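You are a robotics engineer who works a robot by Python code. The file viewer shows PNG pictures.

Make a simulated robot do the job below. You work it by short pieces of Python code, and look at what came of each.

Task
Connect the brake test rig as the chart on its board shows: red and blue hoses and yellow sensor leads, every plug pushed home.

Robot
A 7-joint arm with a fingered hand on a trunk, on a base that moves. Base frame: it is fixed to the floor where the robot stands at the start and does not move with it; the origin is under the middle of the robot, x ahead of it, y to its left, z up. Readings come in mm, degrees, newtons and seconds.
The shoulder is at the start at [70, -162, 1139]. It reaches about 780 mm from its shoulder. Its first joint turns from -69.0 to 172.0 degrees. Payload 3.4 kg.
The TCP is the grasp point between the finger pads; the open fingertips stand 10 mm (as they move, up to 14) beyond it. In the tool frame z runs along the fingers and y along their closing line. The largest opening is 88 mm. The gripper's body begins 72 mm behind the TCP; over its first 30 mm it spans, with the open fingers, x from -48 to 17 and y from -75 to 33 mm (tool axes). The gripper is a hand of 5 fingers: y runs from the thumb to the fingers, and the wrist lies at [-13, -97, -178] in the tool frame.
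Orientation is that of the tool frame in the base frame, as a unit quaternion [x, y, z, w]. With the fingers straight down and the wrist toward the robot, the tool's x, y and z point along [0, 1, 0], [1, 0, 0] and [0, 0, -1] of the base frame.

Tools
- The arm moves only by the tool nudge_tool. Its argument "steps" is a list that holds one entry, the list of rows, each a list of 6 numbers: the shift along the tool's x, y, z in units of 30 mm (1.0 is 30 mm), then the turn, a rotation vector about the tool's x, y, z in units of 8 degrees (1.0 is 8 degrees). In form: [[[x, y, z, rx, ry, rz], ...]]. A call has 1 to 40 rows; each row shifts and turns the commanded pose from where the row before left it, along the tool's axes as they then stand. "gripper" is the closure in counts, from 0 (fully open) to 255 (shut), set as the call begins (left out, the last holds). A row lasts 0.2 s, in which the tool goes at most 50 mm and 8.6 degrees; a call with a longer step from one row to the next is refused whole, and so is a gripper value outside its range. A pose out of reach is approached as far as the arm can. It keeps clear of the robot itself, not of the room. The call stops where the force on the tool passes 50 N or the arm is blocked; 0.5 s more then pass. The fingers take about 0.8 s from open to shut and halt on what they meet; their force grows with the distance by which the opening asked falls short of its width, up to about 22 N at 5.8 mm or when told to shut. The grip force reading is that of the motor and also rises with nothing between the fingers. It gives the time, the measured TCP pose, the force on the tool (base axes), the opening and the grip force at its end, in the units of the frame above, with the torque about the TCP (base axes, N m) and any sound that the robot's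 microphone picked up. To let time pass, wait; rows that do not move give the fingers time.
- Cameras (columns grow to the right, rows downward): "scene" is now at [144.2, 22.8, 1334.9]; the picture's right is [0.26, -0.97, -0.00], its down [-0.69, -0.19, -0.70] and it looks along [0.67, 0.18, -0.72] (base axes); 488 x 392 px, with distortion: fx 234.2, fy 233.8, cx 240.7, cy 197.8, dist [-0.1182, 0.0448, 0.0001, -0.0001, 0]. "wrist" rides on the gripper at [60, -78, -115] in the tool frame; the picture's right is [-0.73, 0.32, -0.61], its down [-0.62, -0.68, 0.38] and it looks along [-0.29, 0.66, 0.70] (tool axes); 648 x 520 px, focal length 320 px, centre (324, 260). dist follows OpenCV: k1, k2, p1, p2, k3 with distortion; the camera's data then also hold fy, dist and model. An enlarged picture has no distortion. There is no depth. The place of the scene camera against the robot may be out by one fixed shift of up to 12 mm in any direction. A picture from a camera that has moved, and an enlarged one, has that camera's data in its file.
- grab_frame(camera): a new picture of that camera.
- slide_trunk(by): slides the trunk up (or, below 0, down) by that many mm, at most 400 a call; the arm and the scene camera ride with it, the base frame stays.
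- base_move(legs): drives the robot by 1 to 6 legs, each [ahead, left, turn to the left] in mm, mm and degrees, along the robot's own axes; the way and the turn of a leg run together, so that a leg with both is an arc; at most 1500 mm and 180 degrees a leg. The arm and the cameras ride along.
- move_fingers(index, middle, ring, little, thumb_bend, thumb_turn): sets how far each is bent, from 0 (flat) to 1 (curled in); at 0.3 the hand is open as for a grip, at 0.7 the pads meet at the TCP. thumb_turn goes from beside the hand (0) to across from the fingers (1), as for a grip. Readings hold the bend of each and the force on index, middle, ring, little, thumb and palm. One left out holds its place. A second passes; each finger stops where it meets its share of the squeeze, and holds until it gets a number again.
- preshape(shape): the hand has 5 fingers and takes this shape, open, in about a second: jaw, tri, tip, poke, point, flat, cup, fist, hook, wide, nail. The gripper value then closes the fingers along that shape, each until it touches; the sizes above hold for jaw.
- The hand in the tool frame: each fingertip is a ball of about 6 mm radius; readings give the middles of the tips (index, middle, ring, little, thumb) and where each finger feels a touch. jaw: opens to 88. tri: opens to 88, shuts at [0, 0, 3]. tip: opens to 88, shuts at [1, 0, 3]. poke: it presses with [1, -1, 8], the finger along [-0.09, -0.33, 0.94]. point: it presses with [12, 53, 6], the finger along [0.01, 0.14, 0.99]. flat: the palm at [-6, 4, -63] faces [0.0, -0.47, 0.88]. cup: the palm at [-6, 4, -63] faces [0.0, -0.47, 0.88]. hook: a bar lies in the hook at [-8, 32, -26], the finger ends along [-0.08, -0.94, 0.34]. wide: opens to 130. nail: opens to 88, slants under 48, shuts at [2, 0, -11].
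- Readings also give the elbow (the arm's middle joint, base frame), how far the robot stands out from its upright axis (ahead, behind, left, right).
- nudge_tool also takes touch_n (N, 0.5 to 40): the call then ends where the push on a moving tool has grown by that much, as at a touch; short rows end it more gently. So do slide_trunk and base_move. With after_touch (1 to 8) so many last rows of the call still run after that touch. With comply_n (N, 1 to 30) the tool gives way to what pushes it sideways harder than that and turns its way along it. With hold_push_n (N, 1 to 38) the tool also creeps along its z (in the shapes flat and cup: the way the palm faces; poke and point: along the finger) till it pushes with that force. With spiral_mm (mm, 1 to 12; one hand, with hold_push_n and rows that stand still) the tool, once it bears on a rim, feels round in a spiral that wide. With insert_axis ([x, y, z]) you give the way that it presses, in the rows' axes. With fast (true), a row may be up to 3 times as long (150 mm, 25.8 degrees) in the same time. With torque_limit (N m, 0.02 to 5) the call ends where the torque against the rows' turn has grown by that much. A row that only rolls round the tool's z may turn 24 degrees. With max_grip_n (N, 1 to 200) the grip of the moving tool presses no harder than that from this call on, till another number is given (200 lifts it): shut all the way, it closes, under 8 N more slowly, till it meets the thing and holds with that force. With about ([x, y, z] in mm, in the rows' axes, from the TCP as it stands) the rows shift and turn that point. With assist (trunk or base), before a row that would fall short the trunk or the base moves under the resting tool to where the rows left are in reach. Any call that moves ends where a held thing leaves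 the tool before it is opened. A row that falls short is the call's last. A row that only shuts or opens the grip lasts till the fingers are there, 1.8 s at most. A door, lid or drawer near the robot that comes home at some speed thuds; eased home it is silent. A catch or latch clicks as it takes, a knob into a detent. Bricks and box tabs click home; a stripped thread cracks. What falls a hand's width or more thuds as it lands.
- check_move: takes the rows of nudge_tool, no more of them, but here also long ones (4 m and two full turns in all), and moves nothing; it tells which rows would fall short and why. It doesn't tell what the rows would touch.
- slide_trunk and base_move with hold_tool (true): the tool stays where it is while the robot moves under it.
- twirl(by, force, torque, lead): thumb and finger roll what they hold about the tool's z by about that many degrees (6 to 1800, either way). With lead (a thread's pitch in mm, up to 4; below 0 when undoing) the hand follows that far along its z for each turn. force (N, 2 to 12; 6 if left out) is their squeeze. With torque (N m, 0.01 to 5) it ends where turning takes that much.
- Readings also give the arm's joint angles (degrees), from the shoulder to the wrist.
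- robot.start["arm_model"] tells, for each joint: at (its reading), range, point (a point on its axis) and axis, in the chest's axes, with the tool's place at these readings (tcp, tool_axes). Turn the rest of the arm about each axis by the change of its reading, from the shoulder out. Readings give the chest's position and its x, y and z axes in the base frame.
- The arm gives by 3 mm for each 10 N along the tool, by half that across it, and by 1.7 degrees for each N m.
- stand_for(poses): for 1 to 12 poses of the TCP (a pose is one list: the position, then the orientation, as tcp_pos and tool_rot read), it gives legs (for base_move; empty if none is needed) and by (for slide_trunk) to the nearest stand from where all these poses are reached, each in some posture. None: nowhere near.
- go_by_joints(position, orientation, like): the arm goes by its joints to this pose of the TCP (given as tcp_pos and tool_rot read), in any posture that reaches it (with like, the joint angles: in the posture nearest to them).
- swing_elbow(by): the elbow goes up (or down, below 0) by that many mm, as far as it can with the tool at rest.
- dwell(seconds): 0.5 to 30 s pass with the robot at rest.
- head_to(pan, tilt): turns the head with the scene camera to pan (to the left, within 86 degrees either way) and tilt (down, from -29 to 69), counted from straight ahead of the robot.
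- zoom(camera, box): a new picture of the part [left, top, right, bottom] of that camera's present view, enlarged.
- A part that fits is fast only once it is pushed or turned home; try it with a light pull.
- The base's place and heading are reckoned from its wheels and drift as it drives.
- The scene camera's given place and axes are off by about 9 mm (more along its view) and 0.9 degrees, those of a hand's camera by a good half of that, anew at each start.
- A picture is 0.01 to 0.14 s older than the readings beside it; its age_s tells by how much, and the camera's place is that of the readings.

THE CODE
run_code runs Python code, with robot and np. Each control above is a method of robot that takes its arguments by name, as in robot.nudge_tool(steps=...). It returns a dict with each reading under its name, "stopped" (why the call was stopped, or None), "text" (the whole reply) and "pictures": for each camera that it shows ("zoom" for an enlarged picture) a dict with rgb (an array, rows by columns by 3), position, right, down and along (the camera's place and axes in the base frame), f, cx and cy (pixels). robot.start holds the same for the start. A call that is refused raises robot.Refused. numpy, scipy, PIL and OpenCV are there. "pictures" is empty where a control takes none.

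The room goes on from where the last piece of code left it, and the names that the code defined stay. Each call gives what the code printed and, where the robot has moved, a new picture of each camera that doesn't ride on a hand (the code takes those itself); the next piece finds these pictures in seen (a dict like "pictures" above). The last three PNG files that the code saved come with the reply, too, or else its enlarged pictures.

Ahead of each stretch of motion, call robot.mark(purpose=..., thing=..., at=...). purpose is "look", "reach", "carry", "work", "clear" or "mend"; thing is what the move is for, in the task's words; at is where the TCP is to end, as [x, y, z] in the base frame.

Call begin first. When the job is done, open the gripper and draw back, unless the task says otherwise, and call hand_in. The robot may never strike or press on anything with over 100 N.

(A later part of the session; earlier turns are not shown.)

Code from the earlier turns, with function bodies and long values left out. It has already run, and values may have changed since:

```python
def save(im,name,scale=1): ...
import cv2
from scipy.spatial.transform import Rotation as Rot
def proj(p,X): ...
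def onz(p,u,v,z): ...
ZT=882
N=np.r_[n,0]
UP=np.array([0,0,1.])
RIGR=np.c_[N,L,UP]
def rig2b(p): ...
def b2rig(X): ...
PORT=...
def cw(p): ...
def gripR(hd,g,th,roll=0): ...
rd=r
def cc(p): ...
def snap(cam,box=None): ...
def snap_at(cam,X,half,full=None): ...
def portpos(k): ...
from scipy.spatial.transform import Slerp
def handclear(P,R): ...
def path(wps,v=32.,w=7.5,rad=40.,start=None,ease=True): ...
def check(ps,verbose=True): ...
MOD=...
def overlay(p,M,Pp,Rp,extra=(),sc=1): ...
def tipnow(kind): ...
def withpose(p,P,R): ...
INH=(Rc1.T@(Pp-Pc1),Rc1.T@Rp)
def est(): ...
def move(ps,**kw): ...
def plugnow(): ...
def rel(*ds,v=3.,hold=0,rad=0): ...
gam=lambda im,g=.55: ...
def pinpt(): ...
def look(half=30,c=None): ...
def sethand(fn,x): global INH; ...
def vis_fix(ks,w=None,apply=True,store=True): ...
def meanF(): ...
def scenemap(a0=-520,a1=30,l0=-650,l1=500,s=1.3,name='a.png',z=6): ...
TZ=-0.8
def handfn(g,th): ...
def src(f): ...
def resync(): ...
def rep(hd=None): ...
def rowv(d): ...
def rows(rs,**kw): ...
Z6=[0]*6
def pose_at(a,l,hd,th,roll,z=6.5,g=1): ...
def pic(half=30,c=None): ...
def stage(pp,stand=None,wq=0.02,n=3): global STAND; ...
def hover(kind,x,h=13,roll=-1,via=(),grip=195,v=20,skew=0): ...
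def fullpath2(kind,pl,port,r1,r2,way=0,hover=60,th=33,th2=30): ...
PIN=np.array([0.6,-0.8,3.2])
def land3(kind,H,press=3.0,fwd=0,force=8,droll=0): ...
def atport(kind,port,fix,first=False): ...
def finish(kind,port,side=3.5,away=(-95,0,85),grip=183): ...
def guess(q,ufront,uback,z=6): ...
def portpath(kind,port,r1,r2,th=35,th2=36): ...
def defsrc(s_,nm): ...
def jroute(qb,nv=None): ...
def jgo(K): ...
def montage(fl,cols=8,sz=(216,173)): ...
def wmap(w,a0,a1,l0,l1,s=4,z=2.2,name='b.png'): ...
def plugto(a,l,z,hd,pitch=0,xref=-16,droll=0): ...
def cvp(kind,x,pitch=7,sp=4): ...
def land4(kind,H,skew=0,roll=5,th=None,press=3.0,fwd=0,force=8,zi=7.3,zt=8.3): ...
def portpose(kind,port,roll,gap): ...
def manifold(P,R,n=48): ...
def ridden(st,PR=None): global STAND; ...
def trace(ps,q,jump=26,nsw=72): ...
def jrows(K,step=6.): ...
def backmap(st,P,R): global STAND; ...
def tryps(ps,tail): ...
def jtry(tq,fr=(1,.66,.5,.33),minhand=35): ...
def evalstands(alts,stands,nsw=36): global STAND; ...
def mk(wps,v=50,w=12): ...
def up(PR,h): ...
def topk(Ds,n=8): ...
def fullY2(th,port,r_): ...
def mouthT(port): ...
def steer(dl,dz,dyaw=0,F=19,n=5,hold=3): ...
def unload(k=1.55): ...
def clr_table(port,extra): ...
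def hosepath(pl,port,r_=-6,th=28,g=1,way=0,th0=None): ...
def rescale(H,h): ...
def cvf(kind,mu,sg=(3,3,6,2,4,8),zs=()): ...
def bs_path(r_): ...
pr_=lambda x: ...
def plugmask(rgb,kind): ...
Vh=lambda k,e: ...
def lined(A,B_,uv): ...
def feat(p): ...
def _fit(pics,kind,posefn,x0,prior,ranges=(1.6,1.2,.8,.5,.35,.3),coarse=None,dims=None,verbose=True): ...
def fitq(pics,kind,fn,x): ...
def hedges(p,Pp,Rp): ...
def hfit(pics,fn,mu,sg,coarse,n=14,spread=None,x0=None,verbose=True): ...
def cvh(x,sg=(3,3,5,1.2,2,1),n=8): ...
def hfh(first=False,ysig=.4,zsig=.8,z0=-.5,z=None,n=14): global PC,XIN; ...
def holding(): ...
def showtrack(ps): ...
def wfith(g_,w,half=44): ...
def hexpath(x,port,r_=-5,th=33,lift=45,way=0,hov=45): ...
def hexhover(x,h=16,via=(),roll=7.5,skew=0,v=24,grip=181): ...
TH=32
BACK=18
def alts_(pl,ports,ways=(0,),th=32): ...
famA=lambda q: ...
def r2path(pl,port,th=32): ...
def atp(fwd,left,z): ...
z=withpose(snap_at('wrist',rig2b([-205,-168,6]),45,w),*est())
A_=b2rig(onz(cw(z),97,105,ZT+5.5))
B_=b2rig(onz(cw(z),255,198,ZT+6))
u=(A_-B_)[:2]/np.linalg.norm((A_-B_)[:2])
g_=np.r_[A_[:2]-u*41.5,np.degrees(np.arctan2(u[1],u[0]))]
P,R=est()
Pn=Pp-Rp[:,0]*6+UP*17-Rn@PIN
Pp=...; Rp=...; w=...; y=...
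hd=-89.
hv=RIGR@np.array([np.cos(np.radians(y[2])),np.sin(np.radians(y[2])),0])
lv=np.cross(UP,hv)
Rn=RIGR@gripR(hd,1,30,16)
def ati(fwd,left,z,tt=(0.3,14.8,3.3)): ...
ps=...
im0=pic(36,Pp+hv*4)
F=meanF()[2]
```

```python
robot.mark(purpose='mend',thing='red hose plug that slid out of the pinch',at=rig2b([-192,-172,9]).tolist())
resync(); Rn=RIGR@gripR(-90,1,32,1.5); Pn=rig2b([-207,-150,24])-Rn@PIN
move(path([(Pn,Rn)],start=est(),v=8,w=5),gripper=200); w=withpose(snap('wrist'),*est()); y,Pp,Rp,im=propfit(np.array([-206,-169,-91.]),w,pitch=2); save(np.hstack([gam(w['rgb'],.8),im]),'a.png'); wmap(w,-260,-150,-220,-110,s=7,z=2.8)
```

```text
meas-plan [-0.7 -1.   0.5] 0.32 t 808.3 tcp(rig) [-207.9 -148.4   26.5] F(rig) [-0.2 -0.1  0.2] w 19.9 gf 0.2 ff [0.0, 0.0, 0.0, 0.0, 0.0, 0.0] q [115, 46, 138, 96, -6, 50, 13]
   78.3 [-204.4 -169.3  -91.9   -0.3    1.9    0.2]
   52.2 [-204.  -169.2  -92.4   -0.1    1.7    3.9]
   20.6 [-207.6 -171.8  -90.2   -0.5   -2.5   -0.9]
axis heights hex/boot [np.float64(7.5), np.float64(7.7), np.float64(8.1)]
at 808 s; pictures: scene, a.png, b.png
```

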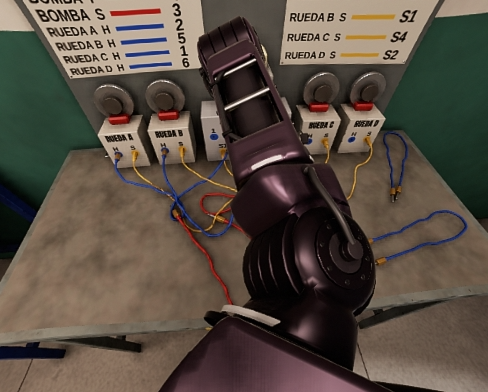

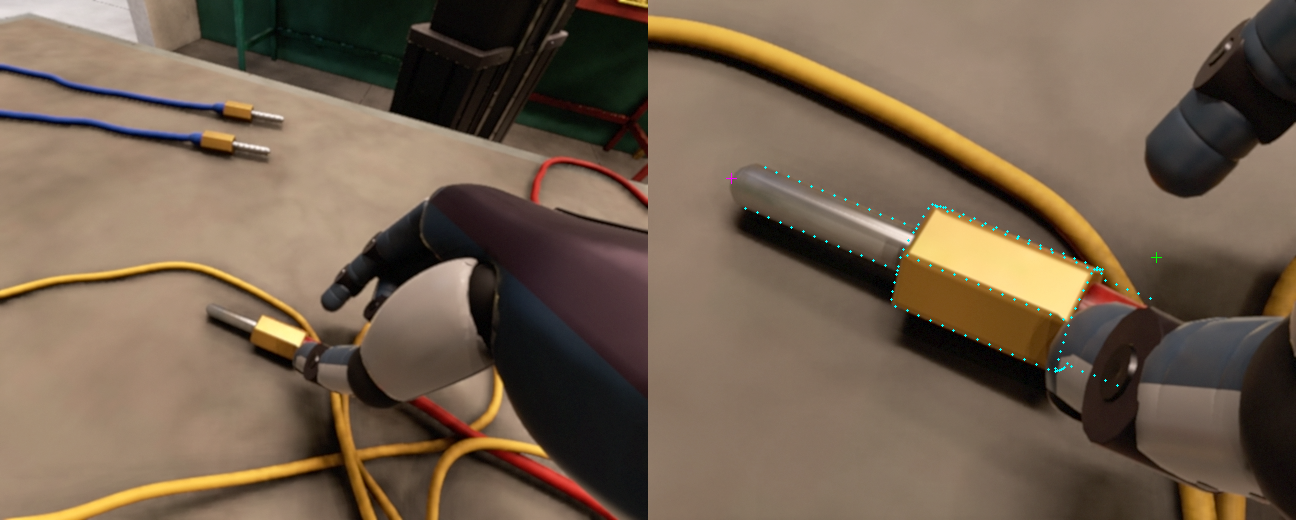

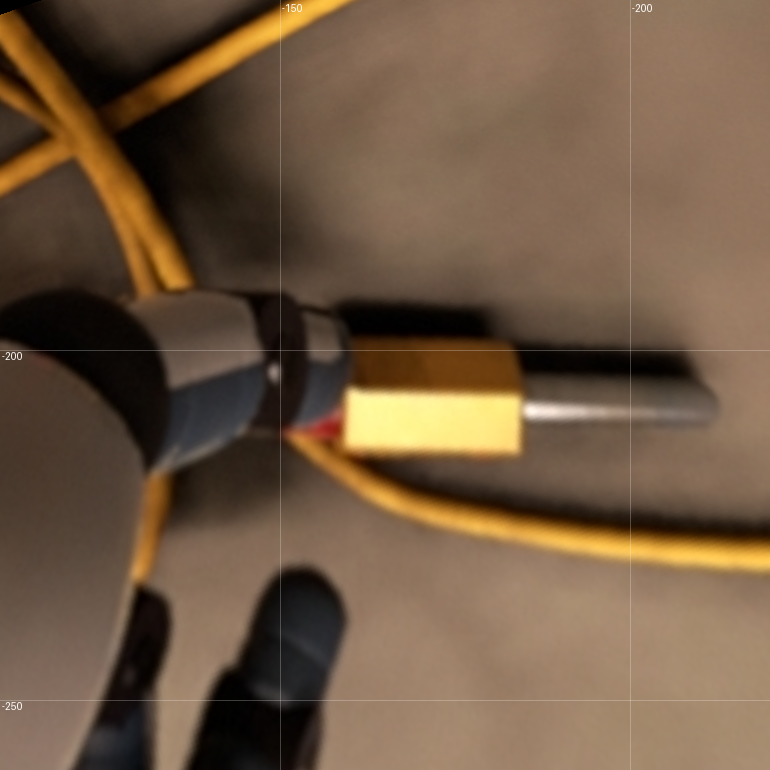

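```python
B=Pp-Rp[:,0]*20.3; H=dict(hd=y[2],B=B)
if land4('h',H,roll=2.5,press=2.6,force=10,zi=6.6,zt=7.3):
    rows([Z6]*4,gripper=255,max_grip_n=10); rep(H['hd']); im0=pic(36,Pp)
    if rd['finger forces'][4]>2:
        F=meanF()[2]; rows([rowv((0,0,F/2.6)),rowv((0,0,3)),rowv((0,0,5)),rowv((0,0,6))],max_grip_n=14); rep(H['hd'])
        im=hfh(first=True); save(np.hstack([im0,im]),'a.png')
```

```text
7 rows; hand clearance 7.1 | every row is in reach
meas-plan [-1.7 -0.4  2.2] 0.19 t 810.2 tcp(rig) [-205.9 -147.7    8.7] F(rig) [-2.5 -2.2  8.4] w 20.0 gf 0.0 ff [8.4, 0.1, 0.0, 0.1, 0.0, 0.0] q [111, 48, 141, 93, -5, 50, 15]
   mean F(rig) [-0.9 -0.7  8. ]
   > touch: [[-4.6, 14.8, 9.1], -, -, -, -]
  tip 0 [-0.3 13.6  3.5] z 5.8 touch(along,left,up) [-0.7 -0.9 -7.1] f 8.4
  tip 4 [ -0.2 -16.1   2.8] z 7.7299999999999995 touch(along,left,up) None f 0.0
t 812.2 tcp(rig) [-206.9 -147.8    9.1] F(rig) [-2.5 -1.2  9.2] w 0.3 gf 9.9 ff [18.0, 0.1, 0.1, 0.1, 10.4, 0.0] q [111, 48, 141, 93, -5, 50, 15]
   mean F(rig) [-2.4 -0.2  9.2]
   > touch: [[-1.1, 6.6, 5.8], -, -, -, [-0.2, -6.0, 3.2]]
  tip 0 [1.  8.1 4.3] z 6.77 touch(along,left,up) [-1.   1.6 -2.3] f 18.0
  tip 4 [ 0.5 -8.7  3.3] z 8.09 touch(along,left,up) [-0.7 -2.7 -0.4] f 10.4
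t 813.4 tcp(rig) [-204.3 -146.2   23.3] F(rig) [ 0.3 -0.4 -0.4] w 0.3 gf 6.0 ff [8.4, 0.1, 0.1, 0.1, 8.1, 0.0] q [114, 47, 138, 95, -5, 50, 14]
   > touch: [[1.9, 3.9, 4.8], -, -, -, [-1.0, -6.0, 3.7]]
  tip 0 [1.8 7.1 3.6] z 21.89 touch(along,left,up) [ 0.7  3.2 -0.8] f 8.4
  tip 4 [ -0.8 -10.    3.5] z 21.400000000000002 touch(along,left,up) [-0.1 -4.  -0.5] f 8.1
   77.0 [ 1.2 -0.6  0.1  3.2 -0.3 -7.1]
   58.5 [ 1.1 -0.3  0.   1.8 -1.3 -7.3]
   36.5 [-0.2 -0.1 -0.2  1.3 -1.7 -3.4]
plug axis [ 0.02  -1.     0.006] centre [-202.6 -167.6   20.6] in tool [16.9 -1.4 14. ]
  PC [ 0.46 -0.99  4.04]
at 813 s; pictures: scene, a.png
```

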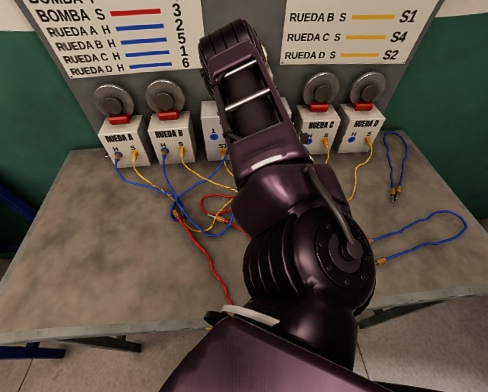

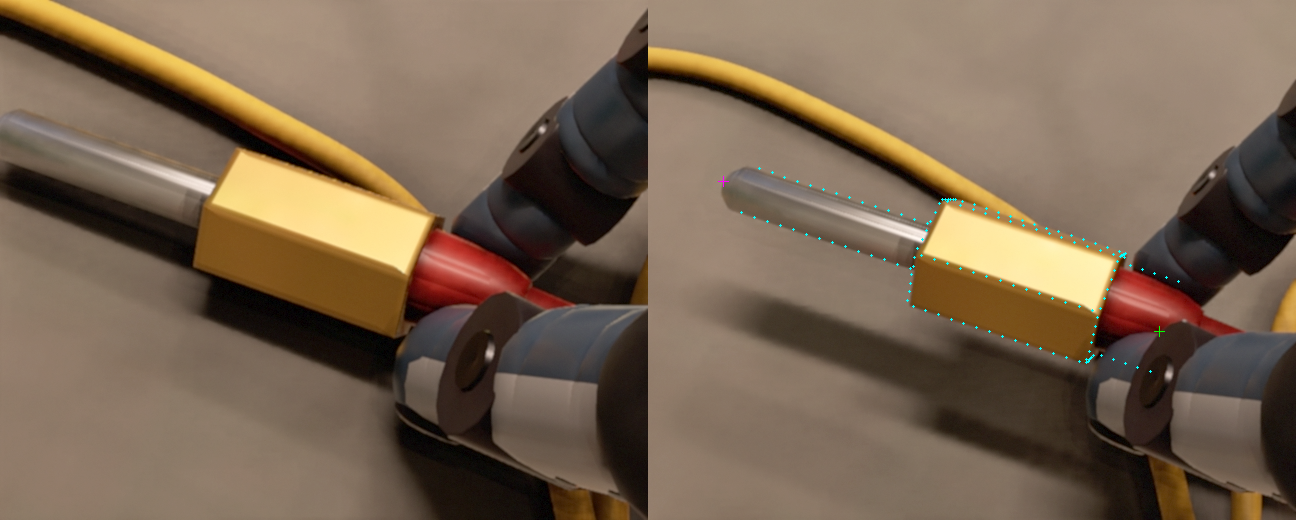

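```python
robot.mark(purpose='carry',thing='red hose plug to BOMBA S',at=(portpos('S')-N*72).tolist())
Pt,Rt=aimtip('S',16,yaw=0,pitch=2,roll=-3)
wp=[plugto(-203,-152,85,-78),plugto(-170,-125,160,-45),plugto(-120,-60,205,-13,droll=-3),(Pt,Rt)]
ps=path(wp,start=est(),v=18,w=5.5,rad=35); full=path(wp+[(Pt+N*48,Rt)],start=est(),v=25,w=9,ease=False)
check(full); showtrack(full)
if check(ps): move(ps); rep(); tipchk('S',['S','P'],z0=0)
```

```text
14 rows; hand clearance 24.0 | every row is in reach
margin 19 [[103, 32, 126, 100, 23, 51, -14], [111, 14, 114, 118, 25, 37, -42], [126, 2, 116, 125, -7, 16, -44], [122, 7, 114, 107, 4, 20, -66]]
21 rows; hand clearance 24.0 | every row is in reach
meas-plan [-3.5  0.5  1.4] 0.27 t 818.0 tcp(rig) [-82.6 -29.3 218.6] F(rig) [ 0.3  0.8 -1. ] w 0.3 gf 6.4 ff [8.3, 0.0, 0.0, 0.0, 7.9, 0.0] q [135, 6, 123, 120, -46, 19, -20]
   > touch: [[1.3, 4.5, 4.1], -, -, -, [-1.2, -5.4, 2.9]]
  tip 0 [1.8 7.1 3.6] z 217.74 touch(along,left,up) [-0.1  2.6 -0.8] f 8.3
  tip 4 [ -0.8 -10.    3.5] z 215.63000000000002 touch(along,left,up) [-0.9 -4.5  0.6] f 7.9
  hole S off(l,z) [-1.83  0.07] r 3.69 45
  hole P off(l,z) [-1.86  0.34] r 3.71 46
  fix [-0.01  1.8  -0.18]
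   87.7 [  1.5  -0.1  -0.1   1.1 -18.9 -11.8]
   75.9 [  1.4   0.    0.2   0.3 -17.4 -11.4]
   72.7 [  1.2  -0.    0.1  -0.8 -15.4 -11.7]
plug axis [ 0.958 -0.016  0.285] centre [-61.7 -27.7 220.5] in tool [19.1 -1.   8.7]
  PC [ 0.29 -0.73  3.71]
tip-port [-21.93   1.72  20.14] yaw -1.0 nose-up 16.6
at 820 s; pictures: scene, a.png
```

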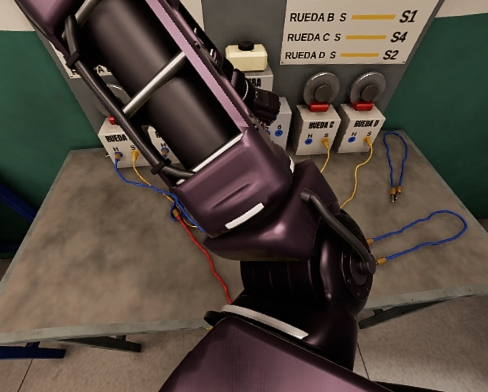

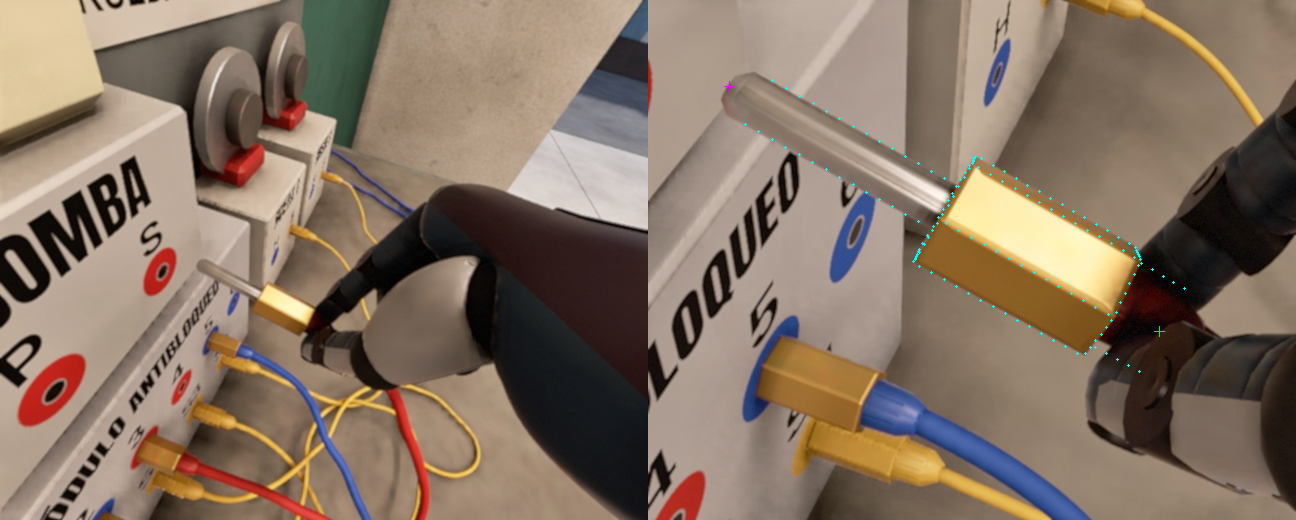

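```python
robot.mark(purpose='work',thing='push the red hose plug into BOMBA S',at=(portpos('S')-N*32).tolist())
Pt,Rt=aimtip('S',7,yaw=0,pitch=-8.5); print(handclear(Pt+N*20+UP*8,Rt),handclear(Pt+N*37+UP*8,Rt))
ps=path([(Pt,Rt)],start=est(),v=6,w=3)
if check(ps): move(ps); e=tipchk('S',['S','P'],z0=0)
```

```text
24.745679252988054 8.038441658659856
6 rows; hand clearance 44.6 | every row is in reach
meas-plan [ 1.3 -1.7 -0.9] 0.36 t 821.7 tcp(rig) [-68.3 -33.1 205.7] F(rig) [-0.5  0.1 -1.5] w 0.3 gf 6.3 ff [8.3, 0.0, 0.0, 0.1, 7.9, 0.1] q [140, 15, 128, 112, -45, 30, -30]
   > touch: [[1.0, 4.1, 5.0], -, -, -, [-0.1, -6.4, 3.0]]
  hole S off(l,z) [-1.08 -1.6 ] r 3.71 43
  hole P off(l,z) [-0.39 -1.47] r 3.73 44
  fix [0.53 0.19 0.28]
   79.0 [  1.1  -0.1  -0.   -1.1 -19.7 -11.4]
   54.9 [ 0.5 -0.1 -0.2 -9.2 -7.9 -7.9]
plug axis [ 0.986 -0.04   0.164] centre [-47.1 -31.5 206.1] in tool [18.9 -0.5  8.2]
  PC [ 0.38 -0.9   3.79]
tip-port [-6.14 -3.09  0.72] yaw -2.3 nose-up 9.4
at 824 s; pictures: scene, a.png
```

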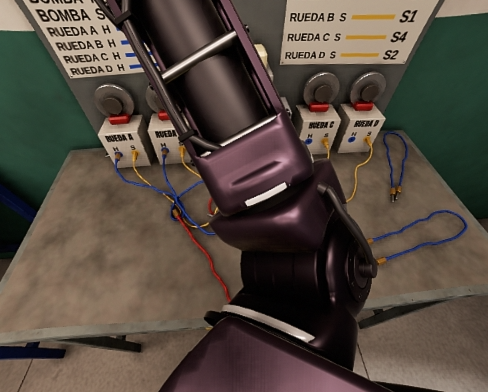

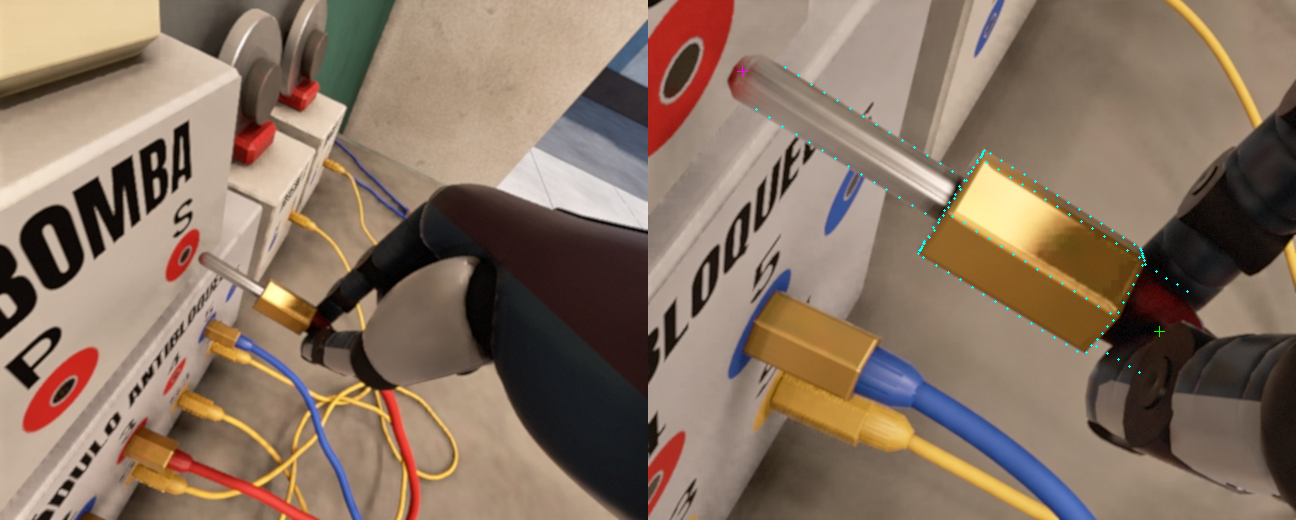

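```python
w,z=look(42,pinpt()+(est()[1]@gripR(0,1,TH).T[:,0])*(BACK+8)); fn=handfn(1,TH)(*est())
for yw,pt in [(-1.1,-19.7),(0,-21),(1.2,-22.5),(2.4,-24),(3.6,-26)]:
    mu=np.array([1.3,-.1,0,yw,pt,-11.5]); x=_fit([z],'h',fn,mu,lambda x:np.tile((np.array(x)-mu)/np.array([1,.4,.5,.15,3,3])*2/4,16),ranges=(1.,.7,.5,.35,.3))
    Pp,Rp=fn(x); t=Pp+Rp[:,0]*41.5; print(x.round(1),round(fitq([z],'h',fn,x),1),proj(cc(z),t)[0].round(),(b2rig(t)-b2rig(portpos('S'))).round(1))
save(cv2.resize(gam(z['rgb'],.7)[30:230,40:300],None,fx=3,fy=3,interpolation=cv2.INTER_CUBIC),'a.png')
```

```text
[  1.1  -0.3  -0.2  -1.1 -22.8 -11.7] 76.4 [101.  58.] [-6.8 -3.   3.7]
[  1.3  -0.4  -0.2  -0.  -24.3 -11.9] 75.2 [98. 56.] [-6.9 -2.   5.2]
[  1.6  -0.3   0.    1.2 -26.5 -12. ] 74.9 [93. 52.] [-7.1 -0.6  7.5]
[  1.9  -0.4  -0.1   2.4 -28.  -12.4] 74.2 [91. 51.] [-7.4  0.4  8.7]
[  2.1  -0.7  -0.3   3.6 -29.3 -12.7] 74.9 [90. 51.] [-7.7  1.2  9.7]
at 827 s; pictures: a.png
```

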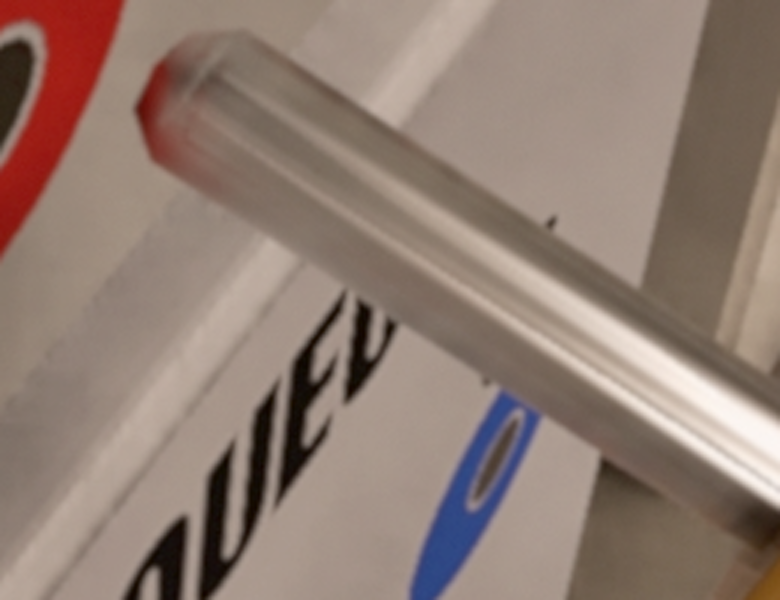

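```python
defsrc('''def quick(yaw,fix,pit=None,ysg=.5):
    """fast in-hand fit with the yaw held"""
    global XIN
    w,z=look(42,pinpt()+(est()[1]@gripR(0,1,TH).T[:,0])*(BACK+8)); t0=time.time(); fn=handfn(1,TH)(*est()); out=[]
    for dp in (0,-2.5,-5):
        mu=XIN.copy(); mu[3]=yaw; mu[4]+=dp; mu[2]=-.1; mu[1]=-.3
        x=_fit([z],'h',fn,mu,lambda x:np.tile((np.array(x)-mu)/np.array([1,.4,.5,ysg,5,3])*2/4,16),ranges=(1.8,1.,.6,.35)); out.append((fitq([z],'h',fn,x),x))
    q_,XIN=max(out,key=lambda t:t[0]); 
    if fix: vis_fix(fix,w,store=False); fn=handfn(1,TH)(*est())
    INH[:]=[est()[1].T@(fn(XIN)[0]-est()[0]),est()[1].T@fn(XIN)[1]]
    print('quick',round(q_),XIN.round(1),'dt',round(time.time()-t0,2)); return withpose(z,*est())''','quick')
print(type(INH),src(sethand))
XIN=np.array([1.7,-.3,0,2.2,-27.5,-12.2]); z=quick(2.2,None); e=tipnow('h')-b2rig(portpos('S')); print(e)
Pt,Rt=aimtip('S',4,yaw=0,pitch=-9,dz=-1.5); print('clear',handclear(Pt+N*15+UP*7,Rt)); onaxis('S',0)
ims=[gam(overlay(z,MOD['h'],*plugnow()),.7)]
if handclear(Pt+N*15+UP*7,Rt)>4:
    move(path([(Pt,Rt)],start=est(),v=7,w=4.5)); z=quick(2.2,['S']); e=tipnow('h')-b2rig(portpos('S')); print(e); ims.append(gam(overlay(z,MOD['h'],*plugnow(),extra=[portpos('S')]),.7))
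    if np.abs(e[1:]).max()<4.5 and e[0]<-1.5:
        move(rel((max(-e[0]-1.8,.2),-e[1],-e[2]-.8),(-e[0]+3,-e[1],-e[2]-.6),(-e[0]+5.5,-e[1],-e[2]+.6),v=2.2),touch_n=2.5); rep(); ims.append(pic(42,portpos('S')-N*26))
save(np.hstack(ims),'a.png')
```

```text
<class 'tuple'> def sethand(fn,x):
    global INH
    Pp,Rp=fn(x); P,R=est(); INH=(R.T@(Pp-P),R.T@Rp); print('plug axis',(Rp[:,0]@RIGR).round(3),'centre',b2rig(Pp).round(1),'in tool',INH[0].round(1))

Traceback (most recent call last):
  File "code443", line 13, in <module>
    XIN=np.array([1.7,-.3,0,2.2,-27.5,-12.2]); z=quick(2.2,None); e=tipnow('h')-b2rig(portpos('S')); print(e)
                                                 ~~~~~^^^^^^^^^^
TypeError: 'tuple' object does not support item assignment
at 831 s; pictures: 2609_zoom.png
```

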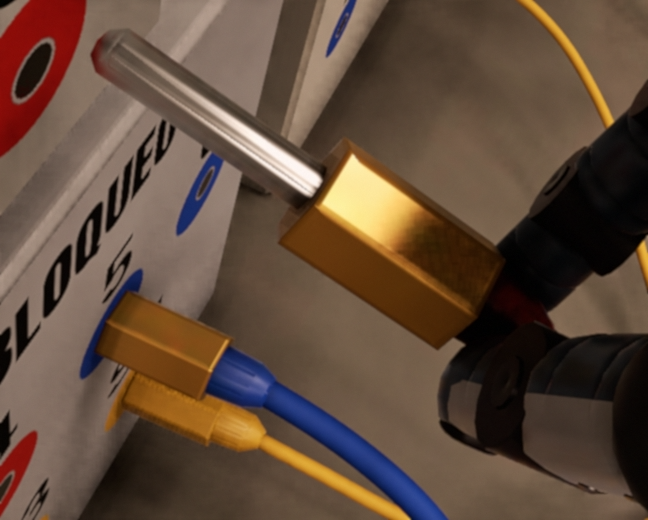

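```python
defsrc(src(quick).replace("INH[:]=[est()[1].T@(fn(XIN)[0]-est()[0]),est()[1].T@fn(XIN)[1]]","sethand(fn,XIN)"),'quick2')
XIN=np.array([1.7,-.3,0,2.2,-31,-12.2]); z=quick(2.2,None,ysg=1.); e=tipnow('h')-b2rig(portpos('S')); print(e)
nu=np.degrees(np.arcsin(plugnow()[1][:,0]@UP)); Pt,Rt=aimtip('S',4.5,yaw=0,pitch=-(nu-9),dz=-1.5); cl=handclear(Pt+N*15+UP*10,Rt); print('clear',cl,nu)
ims=[gam(overlay(z,MOD['h'],*plugnow()),.7)]
if cl>3:
    move(path([(Pt,Rt)],start=est(),v=8,w=4.5)); z=quick(XIN[3],['S'],ysg=1.); e=tipnow('h')-b2rig(portpos('S')); print(e); ims.append(gam(overlay(z,MOD['h'],*plugnow(),extra=[portpos('S')]),.7))
    if np.abs(e[1:]).max()<5.5 and e[0]<-1.5:
        move(rel((max(-e[0]-1.8,.2),-e[1],-e[2]-.8),(-e[0]+3,-e[1],-e[2]-.6),(-e[0]+5,-e[1],-e[2]+.8),v=2.2),touch_n=2.5); rep(); ims.append(pic(42,portpos('S')-N*26))
save(np.hstack(ims),'a.png')
```

```text
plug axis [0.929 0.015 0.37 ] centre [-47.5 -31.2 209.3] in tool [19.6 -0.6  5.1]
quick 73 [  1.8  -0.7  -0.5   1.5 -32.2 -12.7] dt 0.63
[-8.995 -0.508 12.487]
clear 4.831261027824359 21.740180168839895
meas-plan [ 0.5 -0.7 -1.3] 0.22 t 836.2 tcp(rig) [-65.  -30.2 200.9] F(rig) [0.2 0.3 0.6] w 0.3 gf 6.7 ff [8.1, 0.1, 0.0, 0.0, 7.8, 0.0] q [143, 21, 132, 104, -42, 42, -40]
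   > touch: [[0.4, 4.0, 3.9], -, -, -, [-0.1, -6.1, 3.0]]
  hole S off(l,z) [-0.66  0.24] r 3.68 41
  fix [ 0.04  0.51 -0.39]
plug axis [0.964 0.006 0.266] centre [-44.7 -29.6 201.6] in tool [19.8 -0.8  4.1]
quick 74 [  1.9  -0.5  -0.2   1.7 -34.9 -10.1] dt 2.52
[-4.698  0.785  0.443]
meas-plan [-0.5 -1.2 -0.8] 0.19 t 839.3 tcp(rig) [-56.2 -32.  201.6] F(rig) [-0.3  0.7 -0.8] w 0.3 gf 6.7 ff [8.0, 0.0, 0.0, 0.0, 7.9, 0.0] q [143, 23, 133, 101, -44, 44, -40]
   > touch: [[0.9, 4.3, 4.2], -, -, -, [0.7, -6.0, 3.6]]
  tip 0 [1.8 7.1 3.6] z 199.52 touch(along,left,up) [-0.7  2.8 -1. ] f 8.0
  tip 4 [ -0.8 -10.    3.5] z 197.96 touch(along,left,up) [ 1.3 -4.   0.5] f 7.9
at 839 s; pictures: scene, a.png
```

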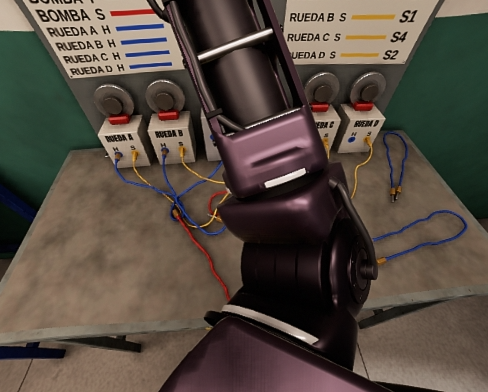

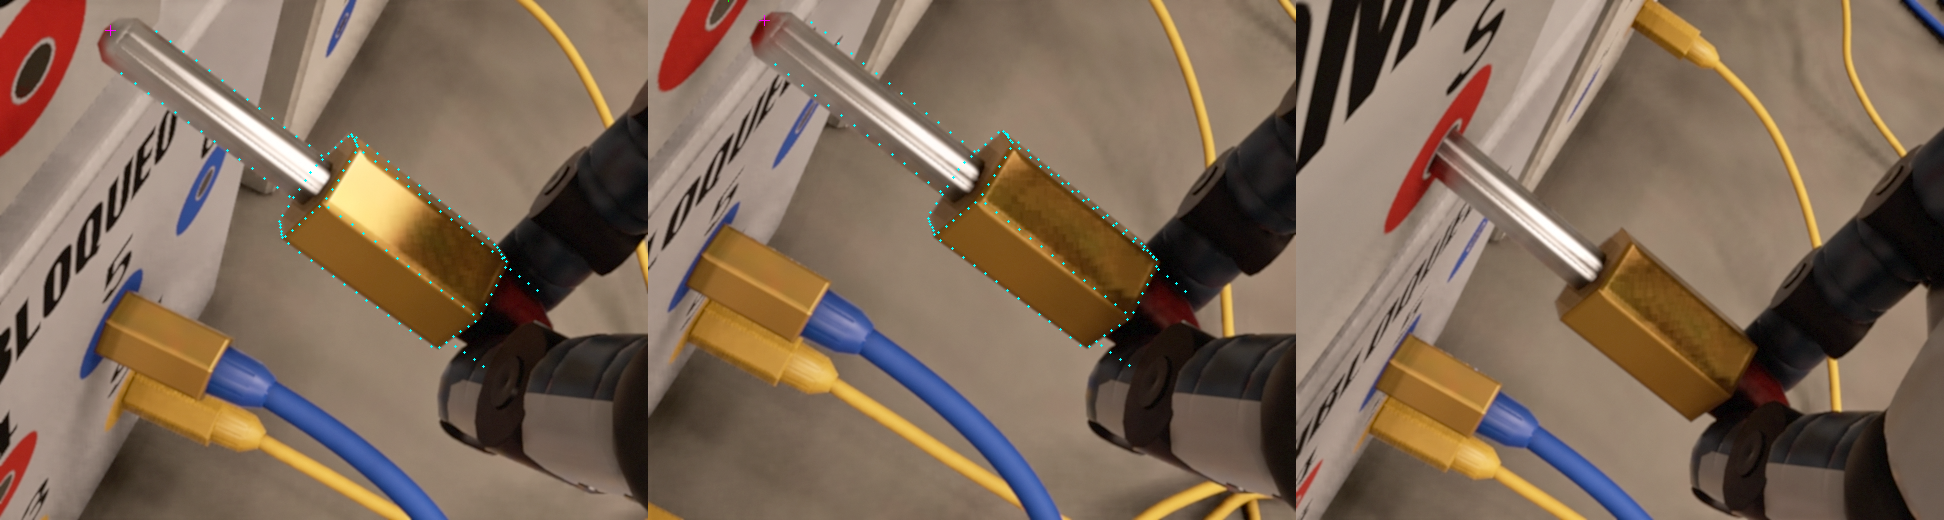

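```python
B=onaxis('S',6,dth=13,dz=-.3); P,R=est(); pc=R.T@(pinpt()-P); c0=pinpt(); c1=B[0]+B[1]@pc
def mid(t,da):
    Rm=Slerp([0,1],Rot.from_matrix([R,B[1]]))(t).as_matrix(); c=c0+(c1-c0)*t; c=c+N*(da-(c-c0)@N); return c-Rm@pc,Rm
ps=path([mid(.5,1.2),mid(.9,3),B],start=(P,R),v=2.6,w=2.6,rad=1.5,ease=False)
if check(ps):
    move(ps,touch_n=3.5); rep(); xs=np.array([10,0,0,-12,0,0.]); print(mouthT('S')); sockchk('S',['P'])
```

```text
pinch [-54.1 -30.2 198. ] off axis [ -0.2 -14.2] theta 12.6 yaw -2.0
6 rows; hand clearance 10.1 | every row is in reach
STOPPED: stopped in row 6: the force on the tool changed by as much as was asked; the commanded pose now lies on the row's line, as far along as the tool got
meas-plan [-2.4 -0.2 -2.3] 1.69 t 841.1 tcp(rig) [-52.3 -31.1 213.3] F(rig) [-1.  -0.5  0.2] w 0.3 gf 14.2 ff [16.1, 0.0, 0.1, 0.0, 14.8, 0.1] q [139, 15, 128, 109, -45, 31, -28]
   > touch: [[0.8, 4.8, 4.0], -, -, -, [-1.1, -4.7, 3.4]]
  tip 0 [1.8 7.1 3.6] z 211.24 touch(along,left,up) [-0.6  2.3 -0.9] f 16.1
  tip 4 [-0.4 -9.   3.6] z 209.45000000000002 touch(along,left,up) [-0.9 -4.3  0.1] f 14.8
(array([-21.,  47.,   3.]), array([-21.,  37., -20.]), array([-0.959, -0.46 ,  0.2  ]))
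  hole P off(l,z) [-1.29  0.87] r 3.66 40
  fix [-0.18  1.34 -0.28]
   71.0 [  9.8   0.7  -5.6 -17.6   0.3  -0.2]
   71.0 [  9.8   0.7  -5.6 -17.6   0.3  -0.2]
   71.0 [  9.8   0.7  -5.6 -17.6   0.3  -0.2]
boot [-49.5 -30.4 207.1] boot-pinch [ 1.2 -1.6 -2.1]
pinch [-50.6 -29.5 209.3] off axis [ 0.6 -2.9] theta 23.9 yaw -2.9
at 841 s; pictures: scene, a.png
```

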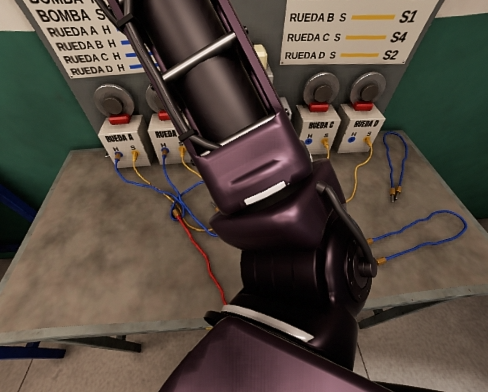

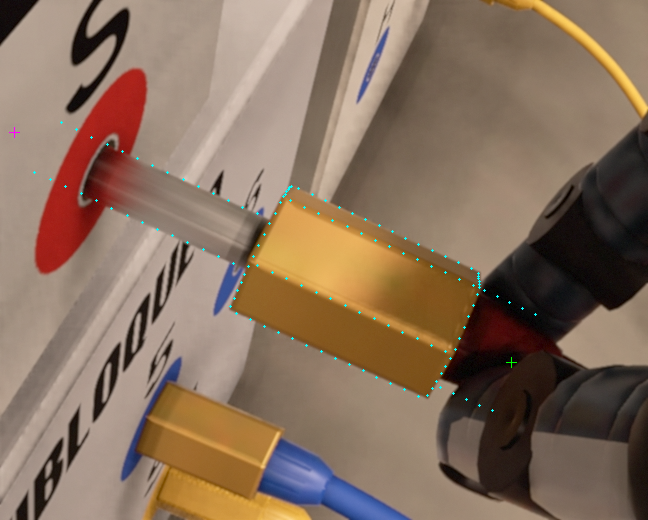

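```python
A=onaxis('S',1,dth=3,dz=.8,dl=.8); B=onaxis('S',9.5,dth=6,dz=1.,dl=1.2)
ps=path([A,B],start=est(),v=2.5,w=2.2,rad=1.5,ease=False)
if check(ps+[(B[0]+N*16,B[1])]):
    move(ps,touch_n=7); rep(); print(mouthT('S')); xs[1:3]=0; sockchk('S',['P'])
```

```text
pinch [-50.6 -29.5 209.3] off axis [ 0.6 -2.9] theta 23.9 yaw -2.9
pinch [-50.6 -29.5 209.3] off axis [ 0.6 -2.9] theta 23.9 yaw -2.9
6 rows; hand clearance 21.2 | every row is in reach
meas-plan [-1.9 -3.6  0.3] 0.58 t 842.7 tcp(rig) [-45.6 -33.  216.5] F(rig) [-3.9 -0.9 -0.3] w 0.3 gf 14.2 ff [14.2, 0.1, 0.0, 0.1, 11.4, 0.1] q [134, 12, 125, 111, -46, 23, -21]
   > touch: [[1.0, 4.4, 4.6], -, -, -, [-3.4, -5.0, 4.0]]
  tip 0 [1.3 6.  4.4] z 214.20000000000002 touch(along,left,up) [-0.1  1.6 -0.4] f 14.2
  tip 4 [-3.9 -8.4  2.4] z 212.52 touch(along,left,up) [ 1.1 -3.5 -0.9] f 11.4
(array([-34., -19.,  -9.]), array([-39.,  11., -40.]), array([-3.882, -0.891, -0.3  ]))
  hole P off(l,z) [-1.93  0.94] r 3.62 45
  fix [-0.19  1.95 -0.38]
   73.7 [ 16.3   1.6  -2.9 -30.8   0.2  -0.8]
   73.6 [ 16.3   1.6  -2.9 -30.8   0.2  -0.8]
   73.6 [ 16.3   1.6  -2.9 -30.8   0.2  -0.8]
boot [-43.2 -31.1 209.2] boot-pinch [ 1.8 -1.5 -3. ]
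pinch [-45.  -30.2 212.2] off axis [-0.1  0. ] theta 30.5 yaw -3.2
at 843 s; pictures: scene, a.png
```

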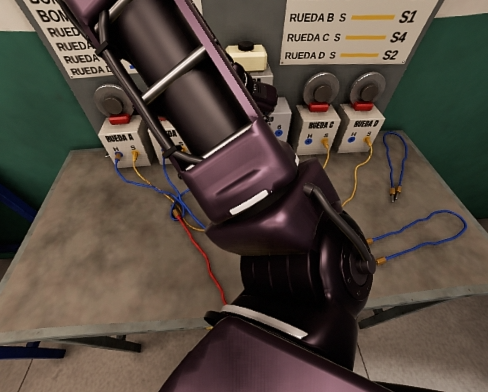

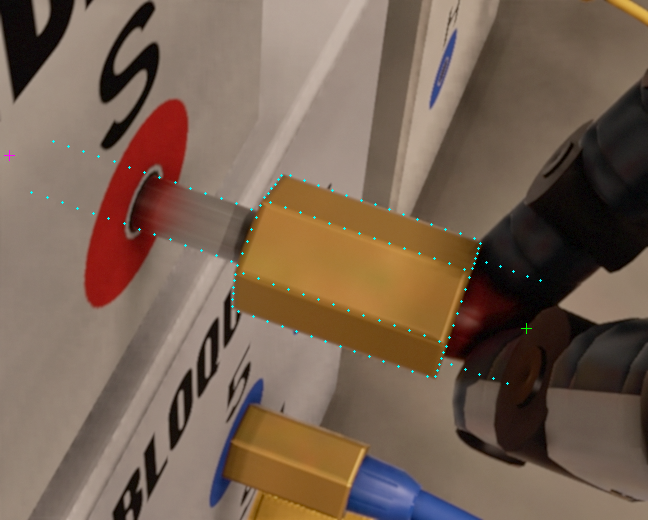

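```python
xs[1:3]=[.5,-1.5]
if regrip('S',dth=4,dyaw=-2,below=.2,grip=198):
    w=withpose(snap('wrist'),*est()); vis_fix(['P'],w,store=False); xs,im=sockfit('S',xs,n=8); save(im,'a.png'); rep()
```

```text
5 rows; hand clearance 27.0 | every row is in reach
meas-plan [2.1 0.4 1.8] 0.43 t 844.6 tcp(rig) [-43.9 -31.  214.3] F(rig) [ 0.6 -0.4 -0.2] w 19.5 gf 0.0 ff [0.0, 0.1, 0.1, 0.1, 0.1, 0.0] q [130, 9, 123, 113, -45, 19, -16]
  hole P off(l,z) [-1.43 -1.08] r 3.7 44
  fix [ 0.44  1.2  -0.03]
   74.2 [ 17.2   1.   -2.1 -34.5  -0.2  -0.9]
   74.2 [ 17.2   1.1  -2.1 -34.2  -0.2  -0.9]
   74.2 [ 17.2   1.1  -2.1 -34.2  -0.2  -0.9]
boot [-42.3 -31.  209.8] boot-pinch [ 0.6 -0.9 -0.4]
  tip 0 [ 0.  16.   3.1] z 211.88000000000002 touch(along,left,up) None f 0.0
  tip 4 [ -0.2 -15.7   3.2] z 210.13000000000002 touch(along,left,up) None f 0.1
at 845 s; pictures: scene, a.png
```

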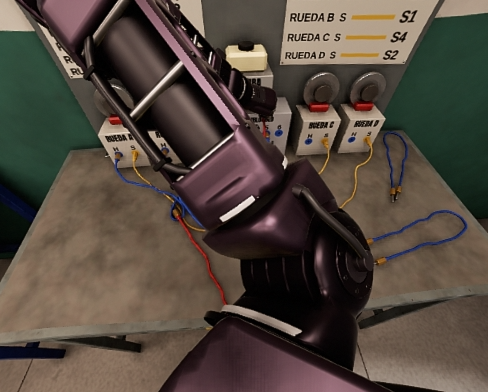

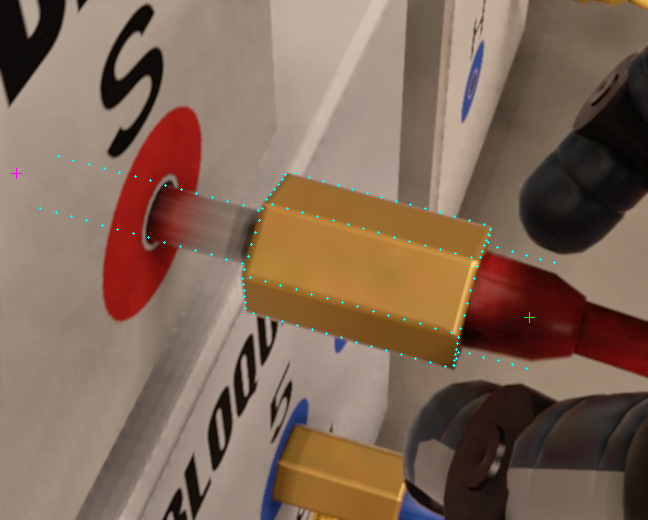

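```python
move(rel((0,0,-.7),v=3)); rows([Z6]*3,gripper=255,max_grip_n=14); rep()
move(rel((2.5,.9,1.3),v=2.5),touch_n=7); h=home('S',it=4,dl0=1.3); save(pic(30,portpos('S')-N*14),'a.png')
```

```text
meas-plan [ 1.5 -1.3  0.5] 0.13 t 845.0 tcp(rig) [-42.8 -31.1 213.4] F(rig) [-0.7 -0.1 -0.1] w 19.5 gf 0.1 ff [0.0, 0.1, 0.0, 0.0, 0.0, 0.0] q [130, 9, 123, 113, -45, 19, -16]
t 847.3 tcp(rig) [-42.8 -31.7 213. ] F(rig) [0.  0.  0.3] w 4.9 gf 13.9 ff [12.7, 0.1, 0.1, 0.0, 12.7, 0.0] q [130, 9, 123, 113, -45, 19, -16]
   mean F(rig) [-0.2 -0.1 -0.1]
   > touch: [[1.0, 5.1, 2.0], -, -, -, [0.8, -4.0, 1.8]]
  tip 0 [0.  8.5 3.3] z 210.72 touch(along,left,up) [0.4 3.5 1.5] f 12.7
  tip 4 [ 0.3 -7.6  1.9] z 211.23000000000002 touch(along,left,up) [ 0.  -3.6  0.5] f 12.7
meas-plan [-2.4  0.1  0.9] 0.13 t 848.0 tcp(rig) [-42.9 -30.8 214.7] F(rig) [-2.4 -0.5 -2.2] w 4.7 gf 14.3 ff [13.3, 0.1, 0.1, 0.0, 12.6, 0.0] q [130, 9, 123, 112, -44, 20, -16]
   > touch: [[1.3, 4.7, 3.2], -, -, -, [-1.2, -5.1, 2.1]]
steer 1.0 -1.1
t 849.8 tcp(rig) [-38.1 -29.8 213.9] F(rig) [-13.4   0.6  -3.6] w 4.8 gf 14.0 ff [15.3, 0.1, 0.0, 0.0, 14.9, 0.1] q [130, 10, 124, 110, -44, 21, -17]
   mean F(rig) [-10.7   0.5  -1.9]
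   > touch: [[1.4, 5.1, 2.6], -, -, -, [-0.7, -4.8, 1.9]]
  tip 0 [0.  8.5 3.3] z 212.33 touch(along,left,up) [1.1 3.4 1.2] f 15.3
  tip 4 [-1.6 -8.3  1. ] z 212.49 touch(along,left,up) [ 0.9 -3.6 -0.1] f 14.9
steer 0.7 -0.8
t 851.6 tcp(rig) [-34.8 -29.5 214.2] F(rig) [-9.8  0.5  0.2] w 4.9 gf 14.5 ff [13.9, 0.0, 0.1, 0.0, 14.2, 0.0] q [130, 11, 124, 109, -44, 22, -17]
   mean F(rig) [-10.6  -0.   -0.1]
   > touch: [[1.0, 6.0, 2.6], -, -, -, [1.6, -3.7, 1.5]]
  tip 0 [0.  8.5 3.3] z 211.76000000000002 touch(along,left,up) [0.7 2.5 1. ] f 13.9
  tip 4 [-1.8 -7.7  1.8] z 211.17000000000002 touch(along,left,up) [ 2.3 -4.1  2.4] f 14.2
steer 0.0 -0.3
t 853.7 tcp(rig) [-28.5 -30.5 213.1] F(rig) [-13.7   1.6  -0.1] w 5.2 gf 14.1 ff [14.3, 0.0, 0.1, 0.0, 15.8, 0.1] q [130, 12, 124, 108, -44, 22, -18]
   mean F(rig) [-10.7   0.4  -0.2]
   > touch: [[1.1, 6.0, 2.8], -, -, -, [0.8, -4.9, 2.4]]
   > heard: snap
  tip 0 [0.  8.5 3.3] z 211.76000000000002 touch(along,left,up) [0.9 2.5 0.9] f 14.3
  tip 4 [-1.  -8.   1.8] z 211.62 touch(along,left,up) [ 1.5 -3.2  0.7] f 15.8
True (array([ -6.,  37., -35.]), array([ -6.,  54., -20.]), array([-10.731,   0.384,  -0.16 ]))
at 854 s; pictures: scene, a.png
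```

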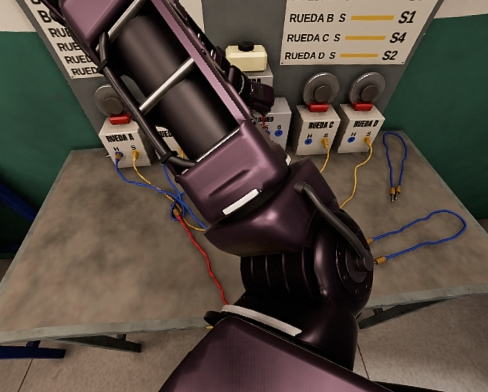

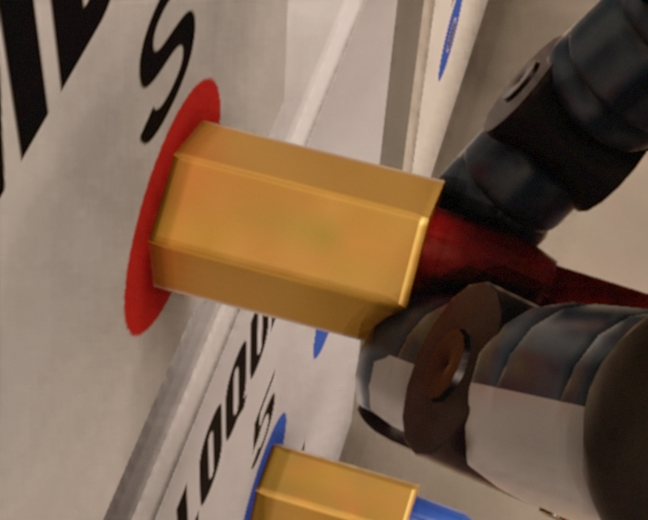

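```python
ok=finish('h','S',side=0,away=(-125,-45,45),grip=188); print(ok)
scenemap(a0=-520,a1=30,l0=-200,l1=480,s=1.7,name='b.png')
for port in ('4','6','1'):
    l_,h_=PORT[port]
    print(port,[(th,r_,round(min(handclear(*pose_at(a_,l_,0,th,r_,h_+1)) for a_ in aa))) for th,aa in ((24,(-60,-48)),(30,(-60,-48)),(35,(-48,-28))) for r_ in (-14,-8,0,8,15)])
```

```text
t 855.0 tcp(rig) [-32.8 -30.2 211.5] F(rig) [3.3 0.5 0. ] w 5.1 gf 13.7 ff [11.3, 0.0, 0.0, 0.0, 12.3, 0.1] q [130, 10, 124, 110, -44, 21, -17]
   mean F(rig) [ 2.6  0.5 -0.3]
   > touch: [[1.7, 5.2, 1.4], -, -, -, [3.3, -3.9, 1.7]]
PULL 2.6
10 rows; hand clearance 29.1 | every row is in reach
meas-plan [-2.3 -1.5  1.6] 0.24 t 858.9 tcp(rig) [-160.   -75.4  258.1] F(rig) [ 0.2 -0.1 -0.1] w 24.2 gf 0.1 ff [0.0, 0.0, 0.1, 0.0, 0.0, 0.0] q [134, -6, 108, 141, -49, 1, -18]
True
4 [(24, -14, 6), (24, -8, 8), (24, 0, 8), (24, 8, 6), (24, 15, 5), (30, -14, 7), (30, -8, 8), (30, 0, 8), (30, 8, 6), (30, 15, 5), (35, -14, 6), (35, -8, 8), (35, 0, 5), (35, 8, 0), (35, 15, -4)]
6 [(24, -14, 6), (24, -8, 8), (24, 0, 11), (24, 8, 12), (24, 15, 17), (30, -14, 7), (30, -8, 8), (30, 0, 11), (30, 8, 14), (30, 15, 17), (35, -14, 6), (35, -8, 8), (35, 0, 10), (35, 8, 13), (35, 15, 16)]
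1 [(24, -14, 12), (24, -8, 10), (24, 0, 8), (24, 8, 6), (24, 15, 5), (30, -14, 12), (30, -8, 10), (30, 0, 8), (30, 8, 6), (30, 15, 5), (35, -14, 12), (35, -8, 9), (35, 0, 5), (35, 8, 0), (35, 15, -4)]
at 859 s; pictures: scene, a.png, b.png
```

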